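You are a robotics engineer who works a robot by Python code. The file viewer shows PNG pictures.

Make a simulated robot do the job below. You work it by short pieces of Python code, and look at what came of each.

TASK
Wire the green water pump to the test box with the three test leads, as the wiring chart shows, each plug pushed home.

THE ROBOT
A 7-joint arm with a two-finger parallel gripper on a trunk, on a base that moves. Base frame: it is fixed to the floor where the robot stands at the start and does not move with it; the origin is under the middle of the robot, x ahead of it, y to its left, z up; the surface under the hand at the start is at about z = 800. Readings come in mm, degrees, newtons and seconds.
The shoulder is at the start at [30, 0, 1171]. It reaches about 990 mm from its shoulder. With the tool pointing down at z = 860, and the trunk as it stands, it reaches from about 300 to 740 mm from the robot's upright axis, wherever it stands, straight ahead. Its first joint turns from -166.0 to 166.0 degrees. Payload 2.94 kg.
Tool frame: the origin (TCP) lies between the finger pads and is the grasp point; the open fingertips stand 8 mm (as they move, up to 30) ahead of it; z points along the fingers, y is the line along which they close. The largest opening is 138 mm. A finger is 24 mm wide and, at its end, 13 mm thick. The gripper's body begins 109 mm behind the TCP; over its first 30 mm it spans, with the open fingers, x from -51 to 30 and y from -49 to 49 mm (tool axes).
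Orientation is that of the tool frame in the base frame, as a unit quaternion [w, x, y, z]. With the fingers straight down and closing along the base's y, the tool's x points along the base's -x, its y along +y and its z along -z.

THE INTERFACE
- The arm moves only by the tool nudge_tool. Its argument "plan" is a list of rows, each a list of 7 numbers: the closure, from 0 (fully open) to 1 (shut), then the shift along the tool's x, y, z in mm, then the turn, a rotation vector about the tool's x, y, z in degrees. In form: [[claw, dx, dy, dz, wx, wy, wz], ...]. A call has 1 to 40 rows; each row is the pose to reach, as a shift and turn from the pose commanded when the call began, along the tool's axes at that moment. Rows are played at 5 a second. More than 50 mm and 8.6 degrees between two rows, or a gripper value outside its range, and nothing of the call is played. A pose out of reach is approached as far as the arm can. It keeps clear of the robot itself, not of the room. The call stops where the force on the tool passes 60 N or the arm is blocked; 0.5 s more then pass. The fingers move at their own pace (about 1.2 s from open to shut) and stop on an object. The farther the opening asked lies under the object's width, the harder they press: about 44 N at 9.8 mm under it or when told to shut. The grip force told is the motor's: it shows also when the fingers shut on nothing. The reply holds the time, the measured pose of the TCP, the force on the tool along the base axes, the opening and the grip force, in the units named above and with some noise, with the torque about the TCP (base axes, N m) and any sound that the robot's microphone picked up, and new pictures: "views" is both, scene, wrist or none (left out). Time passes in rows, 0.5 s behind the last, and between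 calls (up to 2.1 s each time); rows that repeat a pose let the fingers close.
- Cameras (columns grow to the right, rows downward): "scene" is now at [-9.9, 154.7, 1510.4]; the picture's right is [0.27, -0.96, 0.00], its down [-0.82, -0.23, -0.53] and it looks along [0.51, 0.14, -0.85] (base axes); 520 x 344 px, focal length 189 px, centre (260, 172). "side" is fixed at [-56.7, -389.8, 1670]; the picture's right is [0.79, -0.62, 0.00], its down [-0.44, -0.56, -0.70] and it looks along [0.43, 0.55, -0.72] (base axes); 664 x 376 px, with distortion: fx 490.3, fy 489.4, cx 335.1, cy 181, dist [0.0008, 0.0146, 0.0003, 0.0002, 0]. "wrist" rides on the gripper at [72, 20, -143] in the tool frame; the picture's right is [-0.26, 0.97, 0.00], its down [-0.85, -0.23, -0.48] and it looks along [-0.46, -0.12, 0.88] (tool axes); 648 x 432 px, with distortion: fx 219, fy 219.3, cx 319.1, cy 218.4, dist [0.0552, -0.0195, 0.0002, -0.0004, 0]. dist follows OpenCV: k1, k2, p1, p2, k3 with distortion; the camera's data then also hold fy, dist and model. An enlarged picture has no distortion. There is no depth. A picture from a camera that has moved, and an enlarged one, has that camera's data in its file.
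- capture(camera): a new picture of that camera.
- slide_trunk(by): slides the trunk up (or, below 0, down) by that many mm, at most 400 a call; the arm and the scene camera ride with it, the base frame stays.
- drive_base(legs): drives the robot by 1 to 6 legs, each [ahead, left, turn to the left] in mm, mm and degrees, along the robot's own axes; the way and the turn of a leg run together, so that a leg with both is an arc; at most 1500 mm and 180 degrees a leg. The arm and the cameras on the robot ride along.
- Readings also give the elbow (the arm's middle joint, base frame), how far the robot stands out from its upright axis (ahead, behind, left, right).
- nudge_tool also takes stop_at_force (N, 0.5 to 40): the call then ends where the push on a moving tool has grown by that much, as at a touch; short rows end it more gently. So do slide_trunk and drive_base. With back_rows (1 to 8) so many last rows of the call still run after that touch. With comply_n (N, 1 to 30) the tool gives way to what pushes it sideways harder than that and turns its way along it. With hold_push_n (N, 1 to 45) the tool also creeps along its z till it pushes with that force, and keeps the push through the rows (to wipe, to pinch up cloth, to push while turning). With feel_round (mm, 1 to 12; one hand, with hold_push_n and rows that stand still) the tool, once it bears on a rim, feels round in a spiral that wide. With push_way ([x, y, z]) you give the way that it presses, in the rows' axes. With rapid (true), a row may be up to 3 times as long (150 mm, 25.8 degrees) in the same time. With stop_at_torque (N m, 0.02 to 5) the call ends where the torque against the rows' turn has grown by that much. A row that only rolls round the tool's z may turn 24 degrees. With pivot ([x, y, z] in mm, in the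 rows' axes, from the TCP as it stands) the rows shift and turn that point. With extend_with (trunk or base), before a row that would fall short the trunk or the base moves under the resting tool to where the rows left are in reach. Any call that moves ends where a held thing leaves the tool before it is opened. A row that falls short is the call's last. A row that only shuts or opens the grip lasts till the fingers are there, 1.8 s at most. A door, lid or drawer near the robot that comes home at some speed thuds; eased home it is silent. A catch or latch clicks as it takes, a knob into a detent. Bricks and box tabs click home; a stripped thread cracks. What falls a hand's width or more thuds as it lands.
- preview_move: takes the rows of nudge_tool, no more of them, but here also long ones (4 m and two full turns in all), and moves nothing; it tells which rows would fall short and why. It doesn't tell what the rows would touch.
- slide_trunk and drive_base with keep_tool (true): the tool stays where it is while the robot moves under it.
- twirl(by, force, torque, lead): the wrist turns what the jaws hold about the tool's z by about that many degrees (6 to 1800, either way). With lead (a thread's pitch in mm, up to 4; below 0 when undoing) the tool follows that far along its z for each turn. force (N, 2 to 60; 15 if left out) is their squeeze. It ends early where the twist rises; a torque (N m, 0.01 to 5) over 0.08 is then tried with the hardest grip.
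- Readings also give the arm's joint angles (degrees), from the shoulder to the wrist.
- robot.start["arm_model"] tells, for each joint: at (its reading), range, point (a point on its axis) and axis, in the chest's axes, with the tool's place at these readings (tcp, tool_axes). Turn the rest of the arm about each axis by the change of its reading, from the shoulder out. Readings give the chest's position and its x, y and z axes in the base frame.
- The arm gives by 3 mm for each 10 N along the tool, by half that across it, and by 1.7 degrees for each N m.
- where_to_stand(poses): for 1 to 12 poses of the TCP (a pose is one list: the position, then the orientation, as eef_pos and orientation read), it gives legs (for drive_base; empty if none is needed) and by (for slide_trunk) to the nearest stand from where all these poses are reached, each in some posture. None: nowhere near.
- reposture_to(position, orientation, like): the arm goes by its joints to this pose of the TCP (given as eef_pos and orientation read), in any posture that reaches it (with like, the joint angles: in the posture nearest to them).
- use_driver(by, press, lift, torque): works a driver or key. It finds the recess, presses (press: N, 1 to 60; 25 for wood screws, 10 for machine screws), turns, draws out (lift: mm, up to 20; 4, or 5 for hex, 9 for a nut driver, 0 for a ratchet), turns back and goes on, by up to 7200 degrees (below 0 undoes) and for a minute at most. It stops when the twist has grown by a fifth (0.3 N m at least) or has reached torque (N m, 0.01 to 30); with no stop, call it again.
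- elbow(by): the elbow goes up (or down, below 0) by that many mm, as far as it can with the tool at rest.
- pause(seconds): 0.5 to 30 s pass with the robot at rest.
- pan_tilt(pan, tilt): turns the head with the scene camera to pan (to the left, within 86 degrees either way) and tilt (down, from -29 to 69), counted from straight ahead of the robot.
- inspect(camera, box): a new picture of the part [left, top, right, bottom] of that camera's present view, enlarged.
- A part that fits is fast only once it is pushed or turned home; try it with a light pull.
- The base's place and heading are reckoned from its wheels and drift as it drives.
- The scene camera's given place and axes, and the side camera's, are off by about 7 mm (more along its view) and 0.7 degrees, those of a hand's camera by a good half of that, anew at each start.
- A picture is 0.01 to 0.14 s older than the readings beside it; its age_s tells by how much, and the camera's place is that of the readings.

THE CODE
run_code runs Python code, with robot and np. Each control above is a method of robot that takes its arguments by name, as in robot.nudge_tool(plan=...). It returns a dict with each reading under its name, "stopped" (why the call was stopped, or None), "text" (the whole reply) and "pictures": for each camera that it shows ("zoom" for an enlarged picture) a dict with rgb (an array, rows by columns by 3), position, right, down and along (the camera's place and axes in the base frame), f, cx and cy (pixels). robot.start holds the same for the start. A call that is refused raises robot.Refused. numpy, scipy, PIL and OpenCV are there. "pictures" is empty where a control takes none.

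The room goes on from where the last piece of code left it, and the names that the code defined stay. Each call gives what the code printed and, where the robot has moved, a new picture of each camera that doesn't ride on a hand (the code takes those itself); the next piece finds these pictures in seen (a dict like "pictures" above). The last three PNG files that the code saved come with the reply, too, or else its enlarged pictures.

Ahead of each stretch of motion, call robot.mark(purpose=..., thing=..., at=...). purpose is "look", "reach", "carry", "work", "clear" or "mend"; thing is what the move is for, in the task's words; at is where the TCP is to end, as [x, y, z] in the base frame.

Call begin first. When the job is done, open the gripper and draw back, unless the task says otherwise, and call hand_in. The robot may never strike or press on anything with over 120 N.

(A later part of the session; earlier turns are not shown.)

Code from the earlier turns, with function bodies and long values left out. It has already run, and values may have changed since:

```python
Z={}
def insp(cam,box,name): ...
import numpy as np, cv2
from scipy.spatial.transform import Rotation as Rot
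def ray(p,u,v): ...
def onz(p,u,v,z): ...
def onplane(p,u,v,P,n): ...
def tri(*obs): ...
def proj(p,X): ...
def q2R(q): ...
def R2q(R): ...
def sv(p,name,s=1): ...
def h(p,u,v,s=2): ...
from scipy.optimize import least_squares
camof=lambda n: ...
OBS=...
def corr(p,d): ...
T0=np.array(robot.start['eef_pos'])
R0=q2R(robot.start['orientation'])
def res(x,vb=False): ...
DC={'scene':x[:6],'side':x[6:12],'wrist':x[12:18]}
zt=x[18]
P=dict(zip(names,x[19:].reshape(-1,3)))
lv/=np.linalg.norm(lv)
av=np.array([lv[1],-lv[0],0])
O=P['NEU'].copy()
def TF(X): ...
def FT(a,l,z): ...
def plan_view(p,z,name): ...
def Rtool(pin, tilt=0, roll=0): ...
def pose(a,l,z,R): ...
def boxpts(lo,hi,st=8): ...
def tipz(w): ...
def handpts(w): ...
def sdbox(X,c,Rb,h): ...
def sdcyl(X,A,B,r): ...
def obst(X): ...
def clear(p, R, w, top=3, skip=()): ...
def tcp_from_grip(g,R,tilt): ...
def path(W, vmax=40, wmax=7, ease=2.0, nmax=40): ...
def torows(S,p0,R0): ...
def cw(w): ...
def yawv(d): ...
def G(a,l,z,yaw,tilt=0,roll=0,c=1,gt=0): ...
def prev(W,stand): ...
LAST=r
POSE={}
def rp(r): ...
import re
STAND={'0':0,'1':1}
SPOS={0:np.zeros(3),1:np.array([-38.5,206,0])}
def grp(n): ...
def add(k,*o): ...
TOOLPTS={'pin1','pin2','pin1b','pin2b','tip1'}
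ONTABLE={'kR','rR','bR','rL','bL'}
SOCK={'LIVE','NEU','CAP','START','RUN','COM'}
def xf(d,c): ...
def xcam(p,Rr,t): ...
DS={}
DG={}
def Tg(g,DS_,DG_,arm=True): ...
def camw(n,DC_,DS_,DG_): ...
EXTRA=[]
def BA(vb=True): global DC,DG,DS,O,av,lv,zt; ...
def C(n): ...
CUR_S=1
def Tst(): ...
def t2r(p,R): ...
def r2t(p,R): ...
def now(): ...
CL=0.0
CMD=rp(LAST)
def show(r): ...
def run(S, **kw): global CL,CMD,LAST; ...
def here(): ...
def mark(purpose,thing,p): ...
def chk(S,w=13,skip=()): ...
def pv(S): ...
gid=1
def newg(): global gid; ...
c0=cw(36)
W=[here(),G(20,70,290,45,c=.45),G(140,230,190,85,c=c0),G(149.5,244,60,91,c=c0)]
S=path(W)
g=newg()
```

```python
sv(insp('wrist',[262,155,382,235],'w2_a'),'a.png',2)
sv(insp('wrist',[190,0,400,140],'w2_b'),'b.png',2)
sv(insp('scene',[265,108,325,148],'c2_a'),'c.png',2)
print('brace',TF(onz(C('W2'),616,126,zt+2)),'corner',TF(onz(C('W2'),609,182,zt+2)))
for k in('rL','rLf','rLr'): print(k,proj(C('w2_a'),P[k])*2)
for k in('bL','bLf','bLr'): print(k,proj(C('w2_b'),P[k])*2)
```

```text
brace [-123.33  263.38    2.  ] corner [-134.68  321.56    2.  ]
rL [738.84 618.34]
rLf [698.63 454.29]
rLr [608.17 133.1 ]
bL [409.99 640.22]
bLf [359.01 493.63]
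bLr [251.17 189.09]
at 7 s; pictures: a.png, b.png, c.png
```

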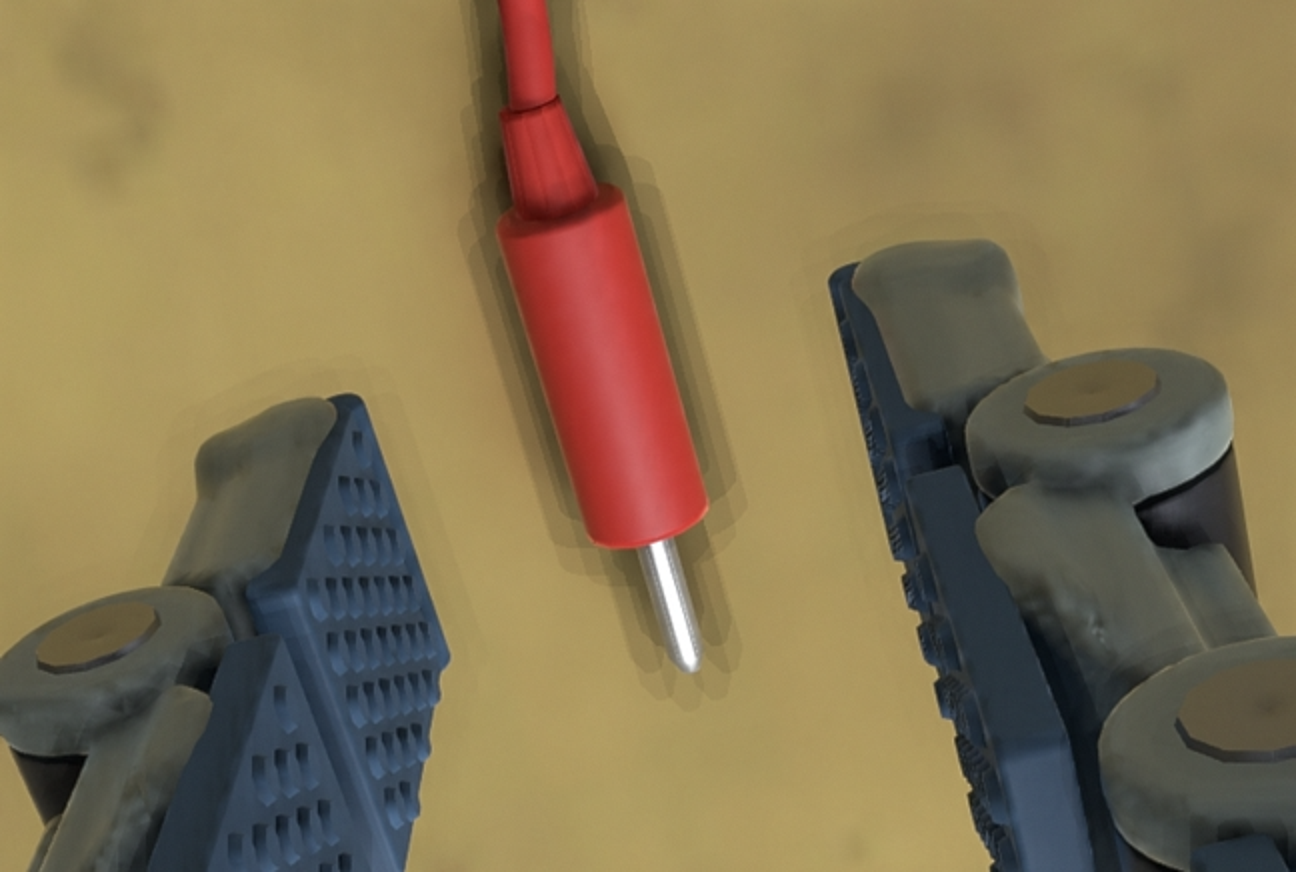

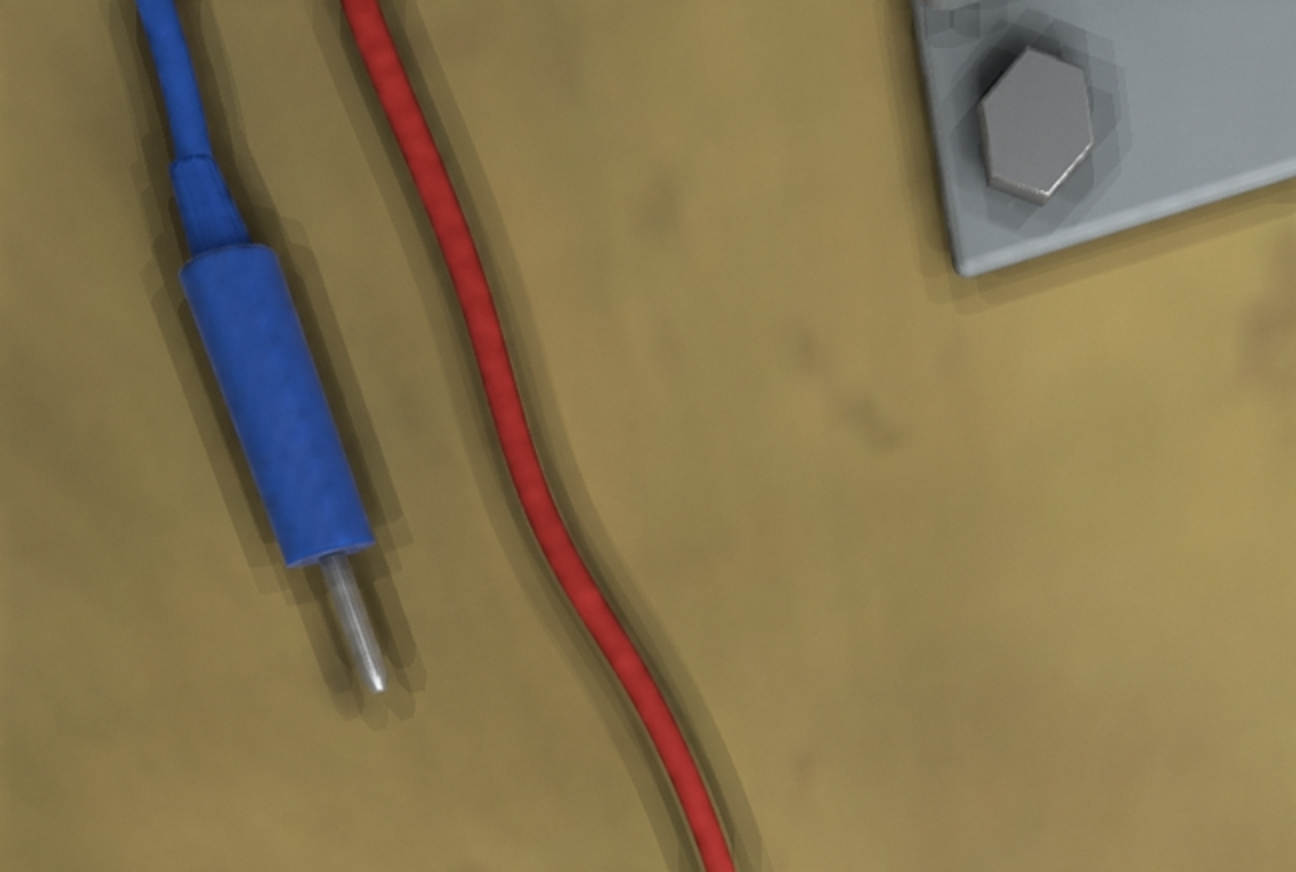

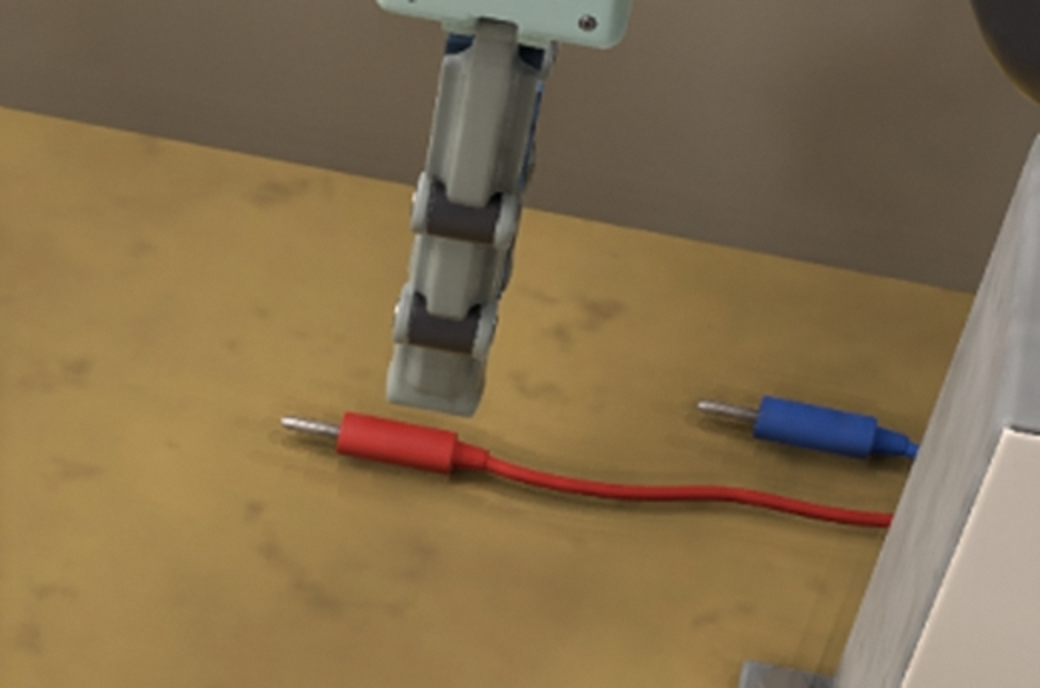

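```python
import inspect as _i
add('rL',('w2_a',691,671,2));add('bL',('w2_b',381,690,2))
add('boltLb',('w2_b',1037,124,2),('c1_pl',735,629,2));P['boltLb']=FT(85,127,7)
add('flLb',('w2_b',959,272,2),('c1_pl',686,595,2));P['flLb']=FT(97,140,3)
add('rLf',('c1_pl',199,317,2),('w2_a',647,519,2));add('rLr',('c1_pl',335,342,2),('w2_a',559,209,2))
add('bLf',('c1_pl',703,297,2),('w2_b',331,553,2));add('bLr',('c1_pl',841,323,2),('w2_b',229,261,2))
ONTABLE|={'rLf','rLr','bLf','bLr'}
SG=np.array([2.5,2.5,2.5,.35,.35,.35])
open('lib4.py','w').write('''
def BA(vb=True):
    global DC,DS,DG,zt,O,av,lv
    names=list(OBS);gs=sorted({grp(o[0]) for k in names for o in OBS[k]},key=int);ss=sorted({STAND[g] for g in gs}-{0})
    pics=sorted({o[0] for k in names for o in OBS[k]})
    def un(x):
        D={'scene':x[:6],'side':x[6:12],'wrist':x[12:18]};i=19
        S_={s:x[i+6*j:i+6*j+6] for j,s in enumerate(ss)};i+=6*len(ss)
        G_={g:x[i+6*j:i+6*j+6] for j,g in enumerate(gs)};i+=6*len(gs)
        return D,x[18],S_,G_,dict(zip(names,x[i:].reshape(-1,3)))
    def res(x,vb=False):
        D,z_,S_,G_,Q=un(x);r=[];cams={n:camw(n,D,S_,G_) for n in pics};TG={g:Tg(g,S_,G_) for g in gs}
        for k in names:
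            for n,u,v,s in OBS[k]:
                X=Q[k];p=cams[n]
                if k in TOOLPTS:
                    g=grp(n);X=TG[g][0]@(POSE[g][0]+POSE[g][1]@X)+TG[g][1]
                dist=np.linalg.norm(X-p['position']);e=(proj(p,X)-[u/s-.25,v/s-.25])/p['f']*dist
                r+=list(e/((0.15+dist/2500)*(1 if k in SOCK else 1.8)))
                if vb and np.linalg.norm(e)>1.2: print(k,n,e)
        for c,sp_,sr in (('scene',5,.5),('side',5,.5),('wrist',3,.3)):
            r+=list(D[c][:3]/[sp_,sp_,sp_*1.5])+list(D[c][3:]/sr)
        for s in ss: r+=list(S_[s]/[15,15,.5,.05,.05,1.5])
        for g in gs: r+=list(G_[g]/SG)
        for a,b,sp_,sr in LINK:
            if a in G_ and b in G_: r+=list((G_[a]-G_[b])/np.array([sp_]*3+[sr]*3))
        r.append((z_-800)/5)
        for k in ONTABLE: r.append((Q[k][2]-z_-6.5)/.6)
        r.append((Q['tabBR'][2]-z_)/1)
        for a,b in(('NEU','CAP'),('LIVE','NEU'),('START','COM'),('RUN','COM')): r.append((Q[a][2]-Q[b][2])/.15)
        r+=list((Q['LIVE']+Q['CAP']-2*Q['NEU'])[:2]/.2)+list((Q['START']+Q['COM']-2*Q['RUN'])[:2]/.2)
        for a,b in(('boxTR','boxTL'),('boxTRb','boxTR'),('boxTLb','boxTL'),('pTR','pTL')): r.append((Q[a][2]-Q[b][2])/.7)
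        r+=list((Q['boxTR']-Q['boxBR'])[:2]/1)
        for a,b in(('pin1','pin2'),('pin1b','pin2b')): r+=[(Q[a][0]-Q[b][0])/.3,(Q[a][1]+Q[b][1])/.5,(Q[a][2]-Q[b][2])/.4]
        r+=list((Q['tip1']-[11.5,69,8])/1.)
        for f in EXTRA: r+=list(f(Q,z_,TG))
        return np.array(r)
    x0=np.r_[DC['scene'],DC['side'],DC['wrist'],zt,np.ravel([DS.get(s,np.zeros(6)) for s in ss]),np.ravel([DG.get(g,np.zeros(6)) for g in gs]),np.ravel([P[k] for k in names])]
    s=least_squares(res,x0,loss='soft_l1',max_nfev=20);res(s.x,vb)
    DC,zt,DS,DG,Q=un(s.x);P.update(Q)
    lv=(P['LIVE']-P['CAP'])+(P['boxTL']-P['boxTR']);lv[2]=0;lv/=np.linalg.norm(lv);av=np.array([lv[1],-lv[0],0]);O=P['NEU'].copy();O[2]=zt
    if vb:
        print('cost',round(s.cost,1),'zt',round(zt,1),DC,DS,'yaw',np.degrees(np.arctan2(av[1],av[0])))
        for g in gs[-5:]: print(g,DG[g])
def truepose(g):
    Rr,t=Tg(g,DS,DG);return Rr@POSE[g][0]+t,Rr@POSE[g][1]
def intool(g,X):
    p,R=truepose(g);return R.T@(X-p)
def Ct(n):
    # corrected camera in the tool frame of its group
    p,R=truepose(grp(n));return xcam(C(n),R.T,-R.T@p)
''')
exec(open('lib4.py').read());LINK=[('0','1',.3,.1)]
BA()
for k in('rL','rLf','rLr','bL','bLf','bLr'): print(k,TF(P[k]),intool('2',P[k]))
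ct=Ct('w2_a')
print('tips',onplane(ct,828/2,272/2,[11.7,0,0],[1,0,0]),onplane(ct,360/2,394/2,[11.7,0,0],[1,0,0]),onplane(ct,451/2,660/2,[-11.7,0,0],[1,0,0]))
print('pins',onplane(ct,1092/2,390/2,[14,0,0],[1,0,0]),onplane(ct,98/2,636/2,[14,0,0],[1,0,0]))
```

```text
boxBR w1_a [-1.62  0.28]
pTR s_pump [-0.86 -1.1 ]
tabBR c_hand [1.   2.58]
tabBR W0 [1.11 0.51]
cost 25.7 zt 803.0 {'scene': array([-1.23, -3.87, -1.01,  0.59, -0.14, -0.33]), 'side': array([ 3.59,  1.36,  0.38, -0.18,  0.03,  0.36]), 'wrist': array([-3.68,  1.26, -0.24, -0.18,  0.08, -0.1 ])} {1: array([-1.69,  0.78,  0.02,  0.06, -0.01, -0.61])} yaw 15.62137668130407
0 [ 0.4   0.05 -0.13 -0.06 -0.08  0.05]
1 [ 0.39  0.09 -0.21  0.07 -0.08  0.02]
2 [-4.22 -6.01  0.15  0.09 -0.03 -0.08]
rL [149.55 283.8    6.44] [-43.03  -7.34  76.35]
rLf [149.81 265.64   6.48] [-24.86  -7.35  76.39]
rLr [150.21 232.36   6.54] [ 8.42 -7.3  76.45]
bL [189.23 165.72   6.49] [ 75.58 -45.42  76.87]
bLf [189.36 147.88   6.49] [ 93.42 -45.31  76.94]
bLr [189.05 114.61   6.55] [126.68 -44.54  76.99]
tips [11.7  15.93 30.53] [ 11.7  -21.29  29.88] [-11.7  -20.92  28.26]
pins [14.   29.66 -8.42] [ 14.   -34.14  -8.85]
at 7 s; pictures: none, as the robot has not moved
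```

```python
def rel(dx,dy,dz,w=(0,0,0),c=None,base=None):
    p,R,c0_=base or here()
    return (p+R@np.array([dx,dy,dz],float),R@Rot.from_rotvec(np.radians(w)).as_matrix(),c0_ if c is None else c)
end=rel(-3.9,-5.0,52.0,(0.2,0,0))
S=path([here(),rel(-3.5,-4.5,28,(0.2,0,0)),end],vmax=14,ease=2)+[end,end[:2]+(1.0,)]
mark('reach','red test lead',end[0]);r=run(S)
g=newg();print(g)
sv(insp('wrist',[262,155,382,235],'w3_a'),'a.png',2)
sv(insp('scene',[265,108,325,148],'c3_a'),'b.png',2)
```

```text
err [ 0.89  1.83 -1.41] [-0.32 -0.02 -0.13]
{'t': 9.2, 'stopped': None, 'eef_pos': [563.1, 593.2, 833.4], 'wrist_force': [-0.6, 0.2, 0.8], 'ft_torque': [0.04, -0.01, 0.03], 'gripper_width': 12.7, 'gripper_force': 43.8, 'joint angles': [-12.3, 75.9, 15.5, 41.1, -17.1, 64.4, -67.5], 'trunk travel left (down, up)': [-391.0, 63.0]}
['mean force: [-0.08, -0.01, -0.02]', "joints allow a turn about the tool's z of: [260.0, -110.0]"]
3
at 9 s; pictures: scene, side, a.png, b.png
```

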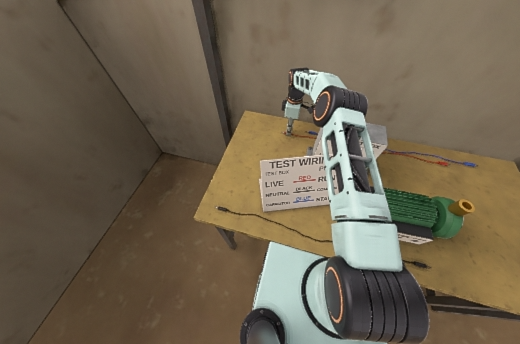

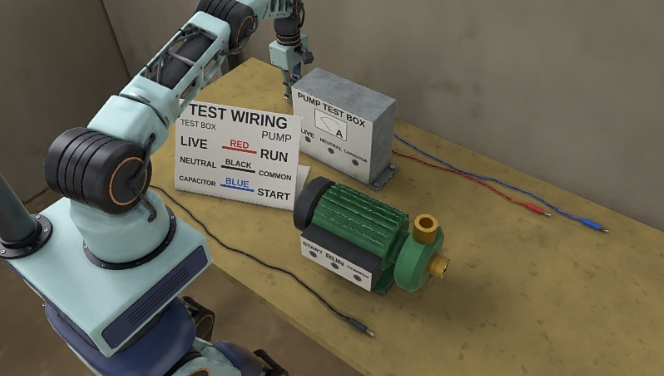

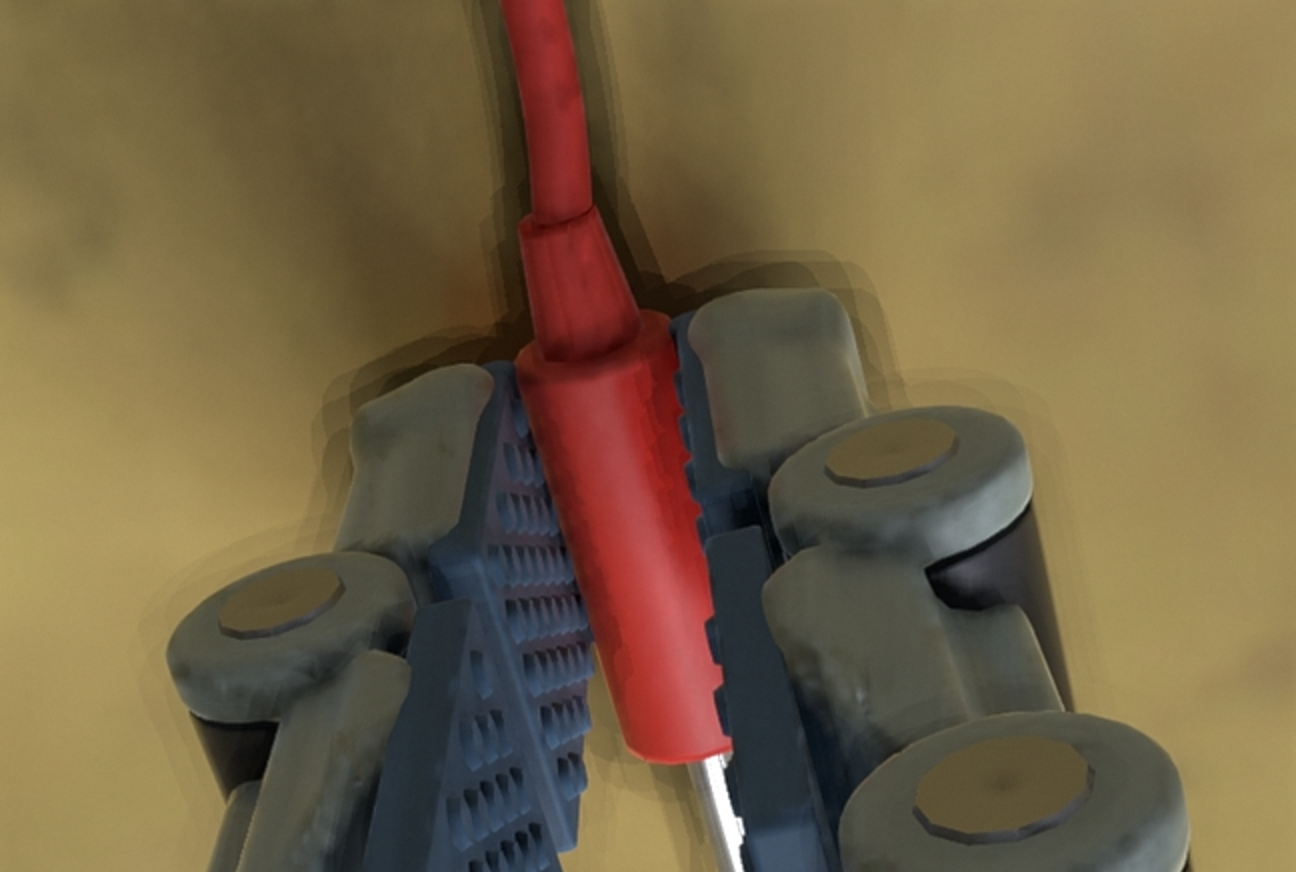

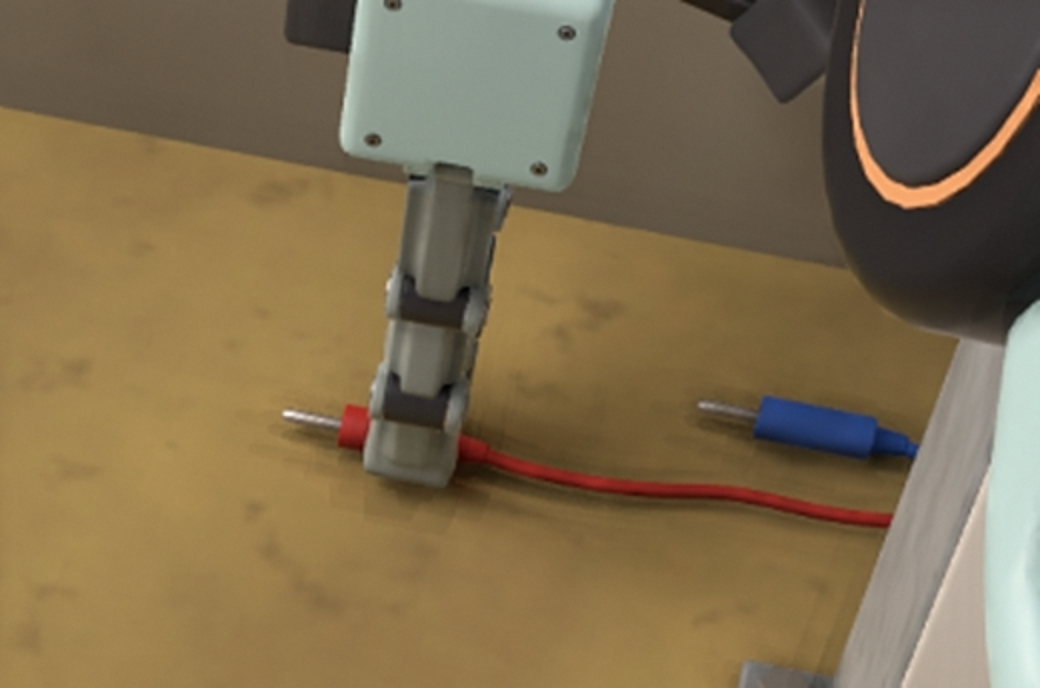

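```python
sv(insp('wrist',[272,178,380,250],'w3_b'),'a.png',2)
sv(insp('wrist',[190,0,400,140],'w3_c'),'b.png',2)
ct=Ct('w3_a')
print('pins',onplane(ct,892/2,450/2,[14,0,0],[1,0,0]),onplane(ct,281/2,601/2,[14,0,0],[1,0,0]))
for z in(23,24,25,26): print(z,onz(ct,596/2,346/2,z))
```

```text
pins [14.   17.1  -5.92] [ 14.   -22.31  -6.24]
23 [14.77 -1.73 23.  ]
24 [14.41 -1.84 24.  ]
25 [14.05 -1.95 25.  ]
26 [13.69 -2.05 26.  ]
at 9 s; pictures: a.png, b.png
```

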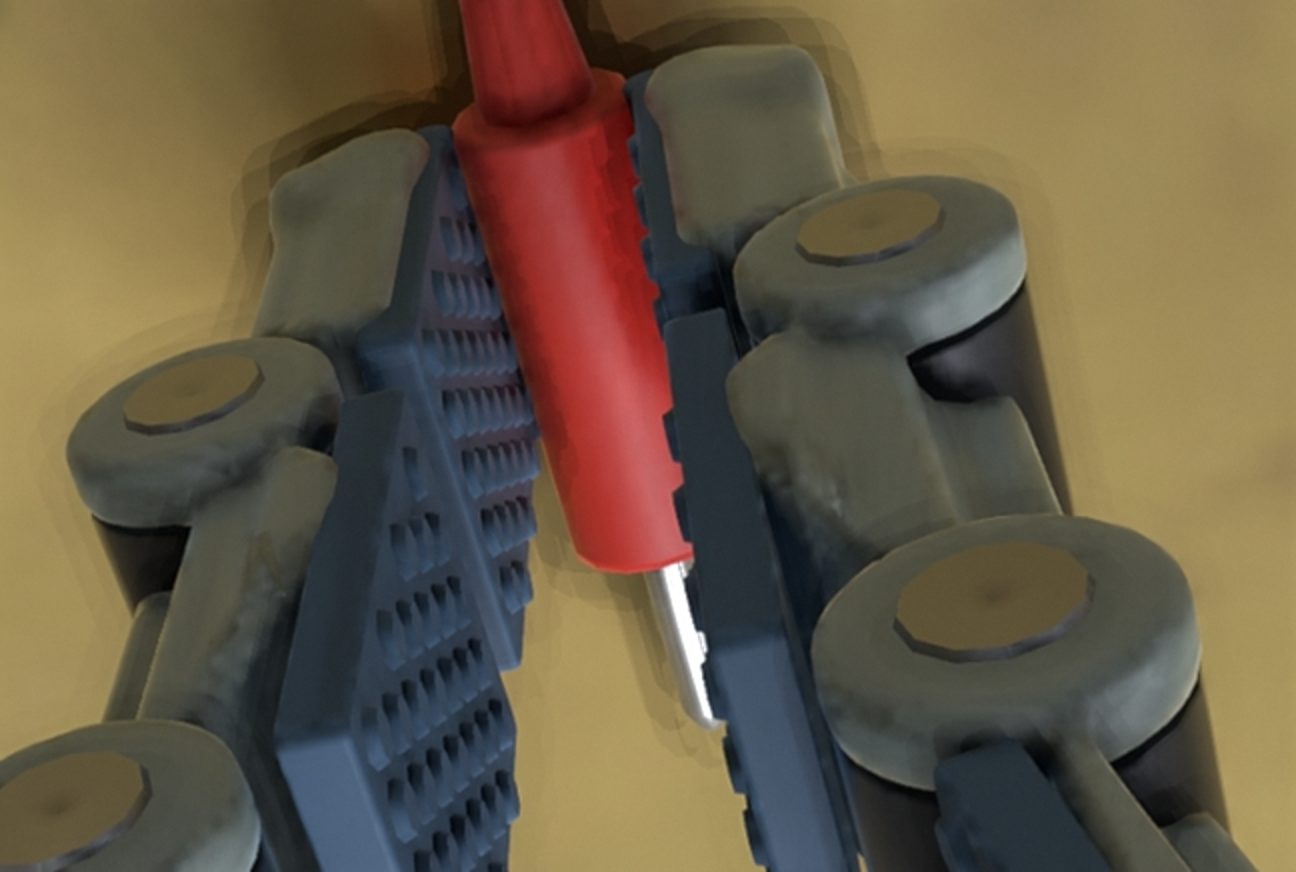

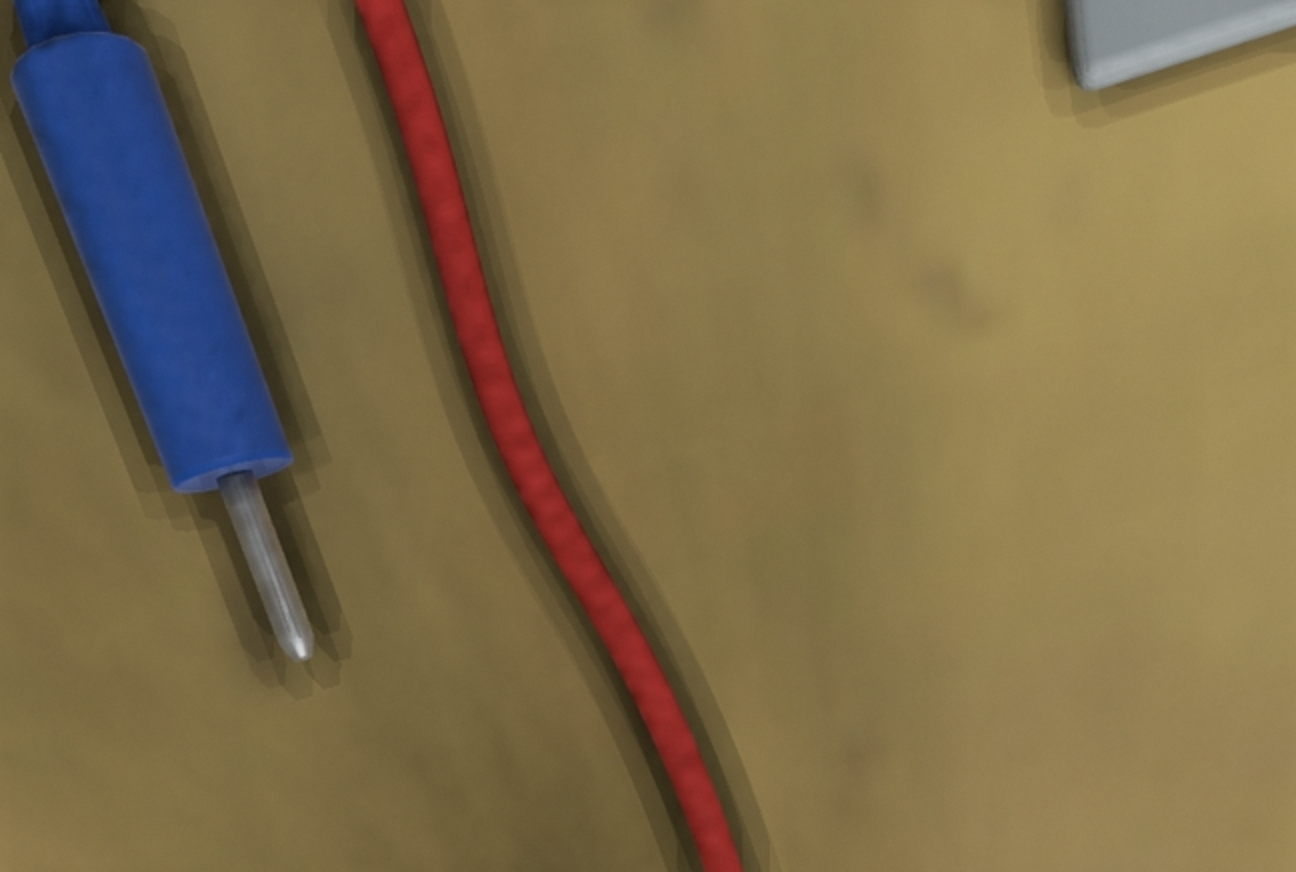

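```python
add('bL',('w3_c',303,660,2));add('bLf',('w3_c',234,474,2));add('flLb',('w3_c',1085,85,2));LINK.append(('2','3',.5,.1))
BA()
tipw=onz(C('w3_b'),712/2,724/2,zt+6.5);rear=onz(C('w3_b'),541/2,104/2,zt+6.5)
print(intool('3',tipw),intool('3',rear),np.linalg.norm(tipw-rear))
print('scene tip',TF(onz(C('c3_a'),282/2,413/2,zt+6.5)),TF(tipw))
# look at the dark block on the -x side of the hand
p,R=truepose('3');cs=C('c3_a')
for uv in((287,42),(345,50),(341,150),(567,190)):
    print(uv,[R.T@(onplane(cs,uv[0]/2,uv[1]/2,p+R[:,1]*y,R[:,1])-p) for y in(49,20,0)])
```

```text
boxBR w1_a [-1.71  0.27]
pTR s_pump [-0.86 -1.07]
tabBR c_hand [1.01 2.52]
tabBR W0 [1.3  0.52]
cost 26.8 zt 801.0 {'scene': array([-4.19, -3.79, -3.58,  0.69, -0.15, -0.29]), 'side': array([ 1.77,  1.22, -3.1 , -0.1 ,  0.09,  0.36]), 'wrist': array([-3.67,  1.54, -0.79, -0.24,  0.12, -0.09])} {1: array([-1.24,  2.64,  0.07,  0.05, -0.02, -0.61])} yaw 15.581798644090785
0 [ 0.57  0.34  0.3  -0.04 -0.11 -0.  ]
1 [ 0.52  0.38  0.24  0.09 -0.1  -0.03]
2 [-0.86 -2.06 -0.65 -0.16  0.05 -0.02]
3 [-0.75 -1.44 -0.31 -0.16  0.04  0.  ]
[-37.74  -2.58  25.89] [13.55 -2.09 26.29] 51.29561171606174
scene tip [154.56 286.2    6.5 ] [153.92 284.33   6.5 ]
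(287, 42) [array([ -43.52,   49.  , -151.53]), array([ -47.18,   20.  , -127.64]), array([ -49.7 ,    0.  , -111.17])]
(345, 50) [array([ -29.19,   49.  , -152.03]), array([ -32.2 ,   20.  , -128.17]), array([ -34.28,   -0.  , -111.71])]
(341, 150) [array([ -27.01,   49.  , -121.41]), array([-29.92,  20.  , -96.18]), array([-31.93,   0.  , -78.77])]
(567, 190) [array([  30.16,   49.  , -121.04]), array([ 29.82,  20.  , -95.79]), array([ 29.59,  -0.  , -78.37])]
at 9 s; pictures: none, as the robot has not moved
```

```python
src=open('lib4.py').read().replace("s=least_squares(res,x0,loss='soft_l1',max_nfev=20)","s=least_squares(lambda x:(lambda r:np.sign(r)*np.sqrt(8*(np.sqrt(1+r*r/4)-1)))(res(x)),x0,method='lm',max_nfev=len(x0)*12)")
open('lib4.py','w').write(src);exec(src)
import time;t0=time.time();BA();print(time.time()-t0)
for k in('LIVE','NEU','CAP','chTR','chBR','boxTL','boxTR','COM','RUN','START'): print(k,P[k],TF(P[k]))
tipw=onz(C('w3_b'),712/2,724/2,zt+6.5);rear=onz(C('w3_b'),541/2,104/2,zt+6.5)
TIP=intool('3',tipw);REAR=intool('3',rear);print(TIP,REAR,np.linalg.norm(tipw-rear))
print(now()[0],here()[0])
```

```text
boxBR w1_a [-1.47  0.27]
pTR s_pump [-0.83 -1.03]
tabBR c_hand [1.07 1.99]
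tabBR W0 [1.12 0.7 ]
cost 29.7 zt 800.0 {'scene': array([-5.12, -3.92, -3.92,  0.66, -0.14, -0.29]), 'side': array([ 1.57,  0.96, -4.01, -0.12,  0.08,  0.36]), 'wrist': array([-3.58,  1.62, -0.57, -0.23,  0.11, -0.1 ])} {1: array([-1.22,  3.3 ,  0.03,  0.05, -0.01, -0.62])} yaw 15.595105508485927
0 [ 0.53  0.31  0.36 -0.06 -0.11  0.01]
1 [ 0.47  0.35  0.28  0.07 -0.09 -0.02]
2 [-0.79 -1.67 -0.97 -0.17  0.05 -0.03]
3 [-0.68 -1.09 -0.66 -0.17  0.04  0.  ]
4.2592480182647705
LIVE [466.01 379.51 859.68] [-0.01 71.89 59.68]
NEU [485.34 310.27 859.68] [ 0.    0.   59.69]
CAP [504.71 241.   859.67] [  0.04 -71.93  59.68]
chTR [413.17 318.9  995.05] [-67.19  27.72 195.06]
chBR [326.96 251.21 803.84] [-168.43  -14.31    3.85]
boxTL [ 455.51  418.8  1002.12] [  0.44 112.55 202.13]
boxTR [ 516.07  201.66 1002.11] [   0.4  -112.88  202.12]
COM [300.51  -8.14 859.25] [-263.63 -257.     59.26]
RUN [283.68  41.05 859.25] [-266.61 -205.09   59.26]
START [266.83  90.25 859.25] [-269.61 -153.18   59.26]
[-38.14  -2.58  26.4 ] [13.25 -2.1  26.81] 51.39409951156954
[152.91 247.66  33.87] [151.54 246.15  35.28]
at 9 s; pictures: none, as the robot has not moved
```

```python
GO=np.array([0,-2.3,26.5])
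def Gp(a,l,z,yaw,tilt=0,roll=0,c=1,off=None):
    R=Rtool(yawv(yaw),tilt,roll);return (np.array([a,l,z],float)-R@(GO if off is None else off),R,c)
W=[here(),Gp(154,228,60,91),Gp(158,110,115,90),Gp(158,-100,120,84),Gp(95,-197,120,55),Gp(-20,-178,125,16),Gp(-47,-75,130,0,-6)]
S=path(W,vmax=34);chk(S[1:]);pv(S)
mark('carry','red test lead',Gp(-46,72,59.7,0,0,-62)[0]);r=run(S)
g=newg();Z['W'+g]=robot.capture(camera='wrist')['pictures']['wrist'];sv(Z['W'+g],'a.png',2)
sv(insp('side',[260,40,520,240],'s4_a'),'b.png',2)
```

```text
27 rows; least clearance [((15.3, 'fing', 'box'), 12), ((17.7, 'fing', 'box'), 11), ((17.9, 'fing', 'box'), 10)]
every row is in reach
err [ 1.4   2.57 -2.09] [-0.36 -0.04  0.27]
{'t': 15.4, 'stopped': None, 'eef_pos': [464.7, 233.2, 954.1], 'wrist_force': [0.2, 0.7, -0.8], 'ft_torque': [-0.01, 0.02, -0.01], 'gripper_width': 12.7, 'gripper_force': 43.5, 'joint angles': [10.6, 34.3, -2.8, 100.9, -0.1, 50.7, -13.5], 'trunk travel left (down, up)': [-391.0, 63.0]}
["joints allow a turn about the tool's z of: [230.0, -200.0]"]
at 16 s; pictures: scene, side, a.png, b.png
```

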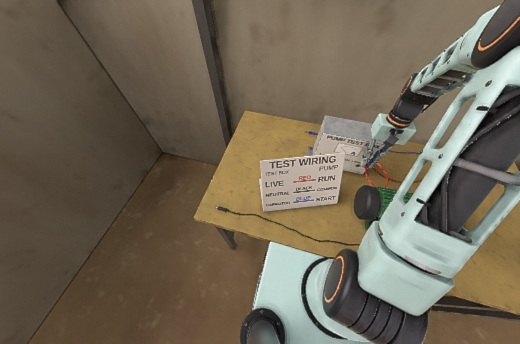

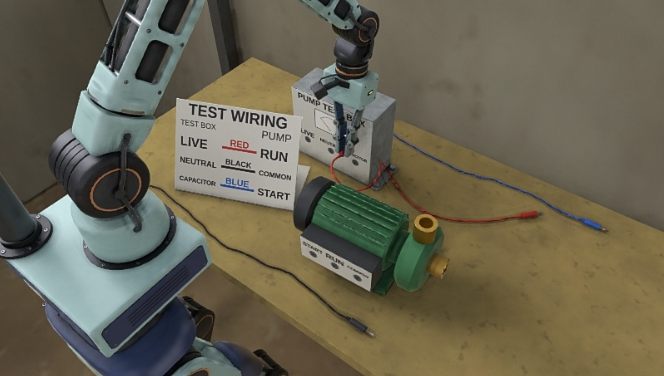

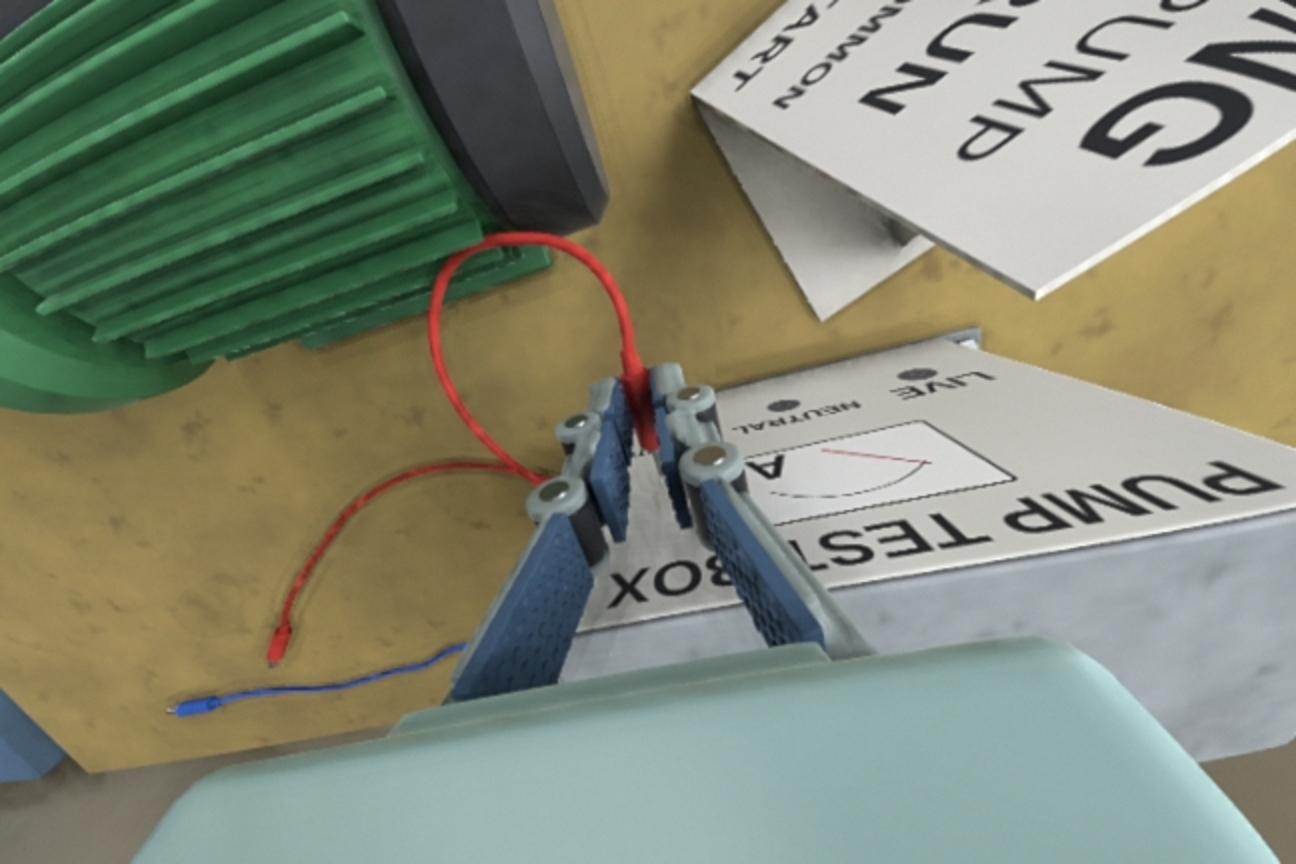

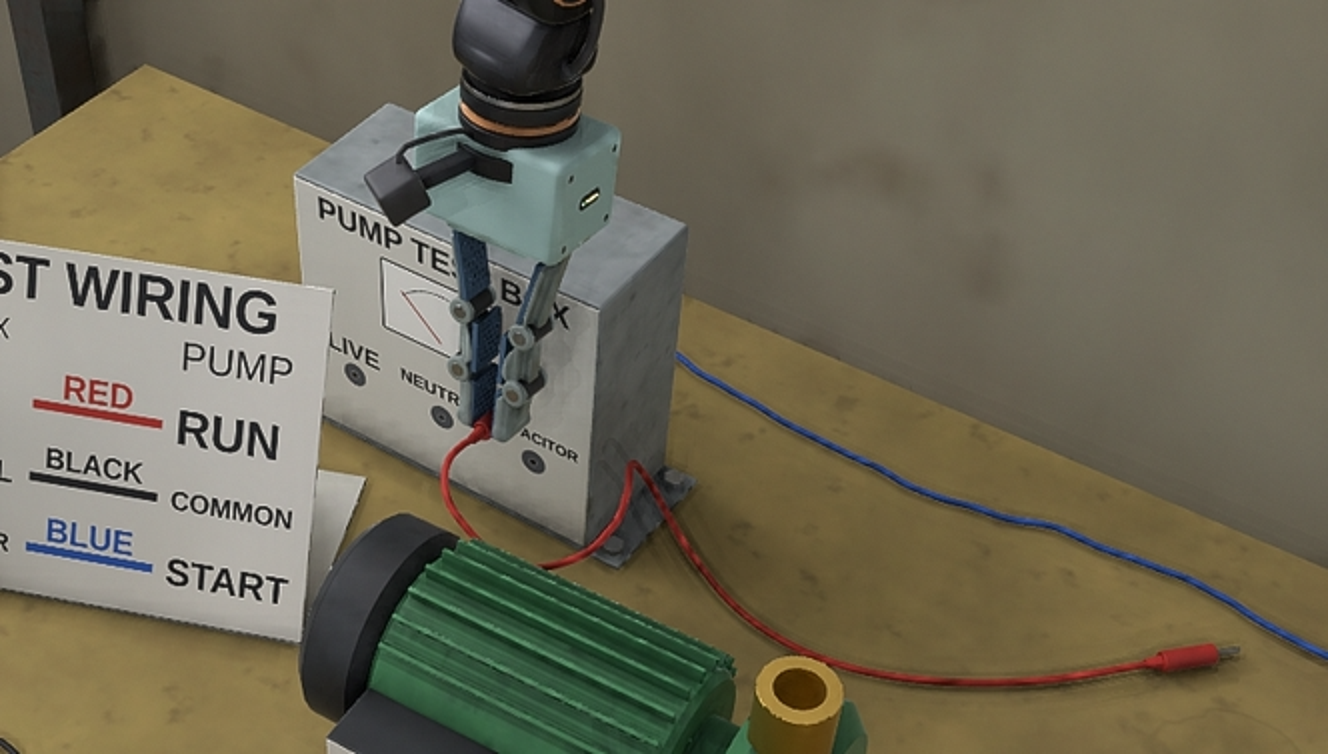

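```python
sv(insp('wrist',[400,90,520,170],'w4_a'),'a.png',2)
sv(insp('wrist',[370,160,530,266],'w4_b'),'b.png',2)
sv(insp('wrist',[272,178,380,250],'w4_c'),'c.png',2)
def sock(n,k,show_=False,X=None,rad=9):
    p=C(n);X=P[k] if X is None else X;uv=proj(p,X);s=p['f']/np.linalg.norm(X-p['position'])
    im=cv2.GaussianBlur(p['rgb'].astype('f4').mean(2),(0,0),.7);Rr=int(rad*s*2.0);u0,v0=int(uv[0]),int(uv[1])
    x0,y0=max(0,u0-Rr),max(0,v0-Rr);sub=im[y0:v0+Rr,x0:u0+Rr]
    th=(np.percentile(sub,80)+np.percentile(sub,4))/2*1.05
    m=(sub<th).astype('u1');cs,_=cv2.findContours(m,cv2.RETR_EXTERNAL,cv2.CHAIN_APPROX_NONE)
    best=None
    for c in cs:
        if len(c)<20: continue
        e=cv2.fitEllipse(c);ar=cv2.contourArea(c);q=ar/(np.pi*e[1][0]*e[1][1]/4)
        if q>.93 and (best is None or ar>best[0]): best=(ar,e,q)
    if best is None: print(k,n,'none');return None
    e=best[1];u,v=e[0][0]+x0+.25,e[0][1]+y0+.25
    print(k,n,'pred',uv,'found',round(u,1),round(v,1),'axes mm',np.array(e[1])/s,round(best[2],2));return (n,u,v,1)
o1=sock('w4_b','LIVE');o2=sock('w4_b','NEU')
```

```text
LIVE w4_b pred [368.68 111.16] found 363.1 113.4 axes mm [ 6.88 25.13] 1.0
NEU w4_b pred [101.44 172.87] found 94.7 175.6 axes mm [ 6.76 20.02] 1.0
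at 16 s; pictures: a.png, b.png, c.png
```

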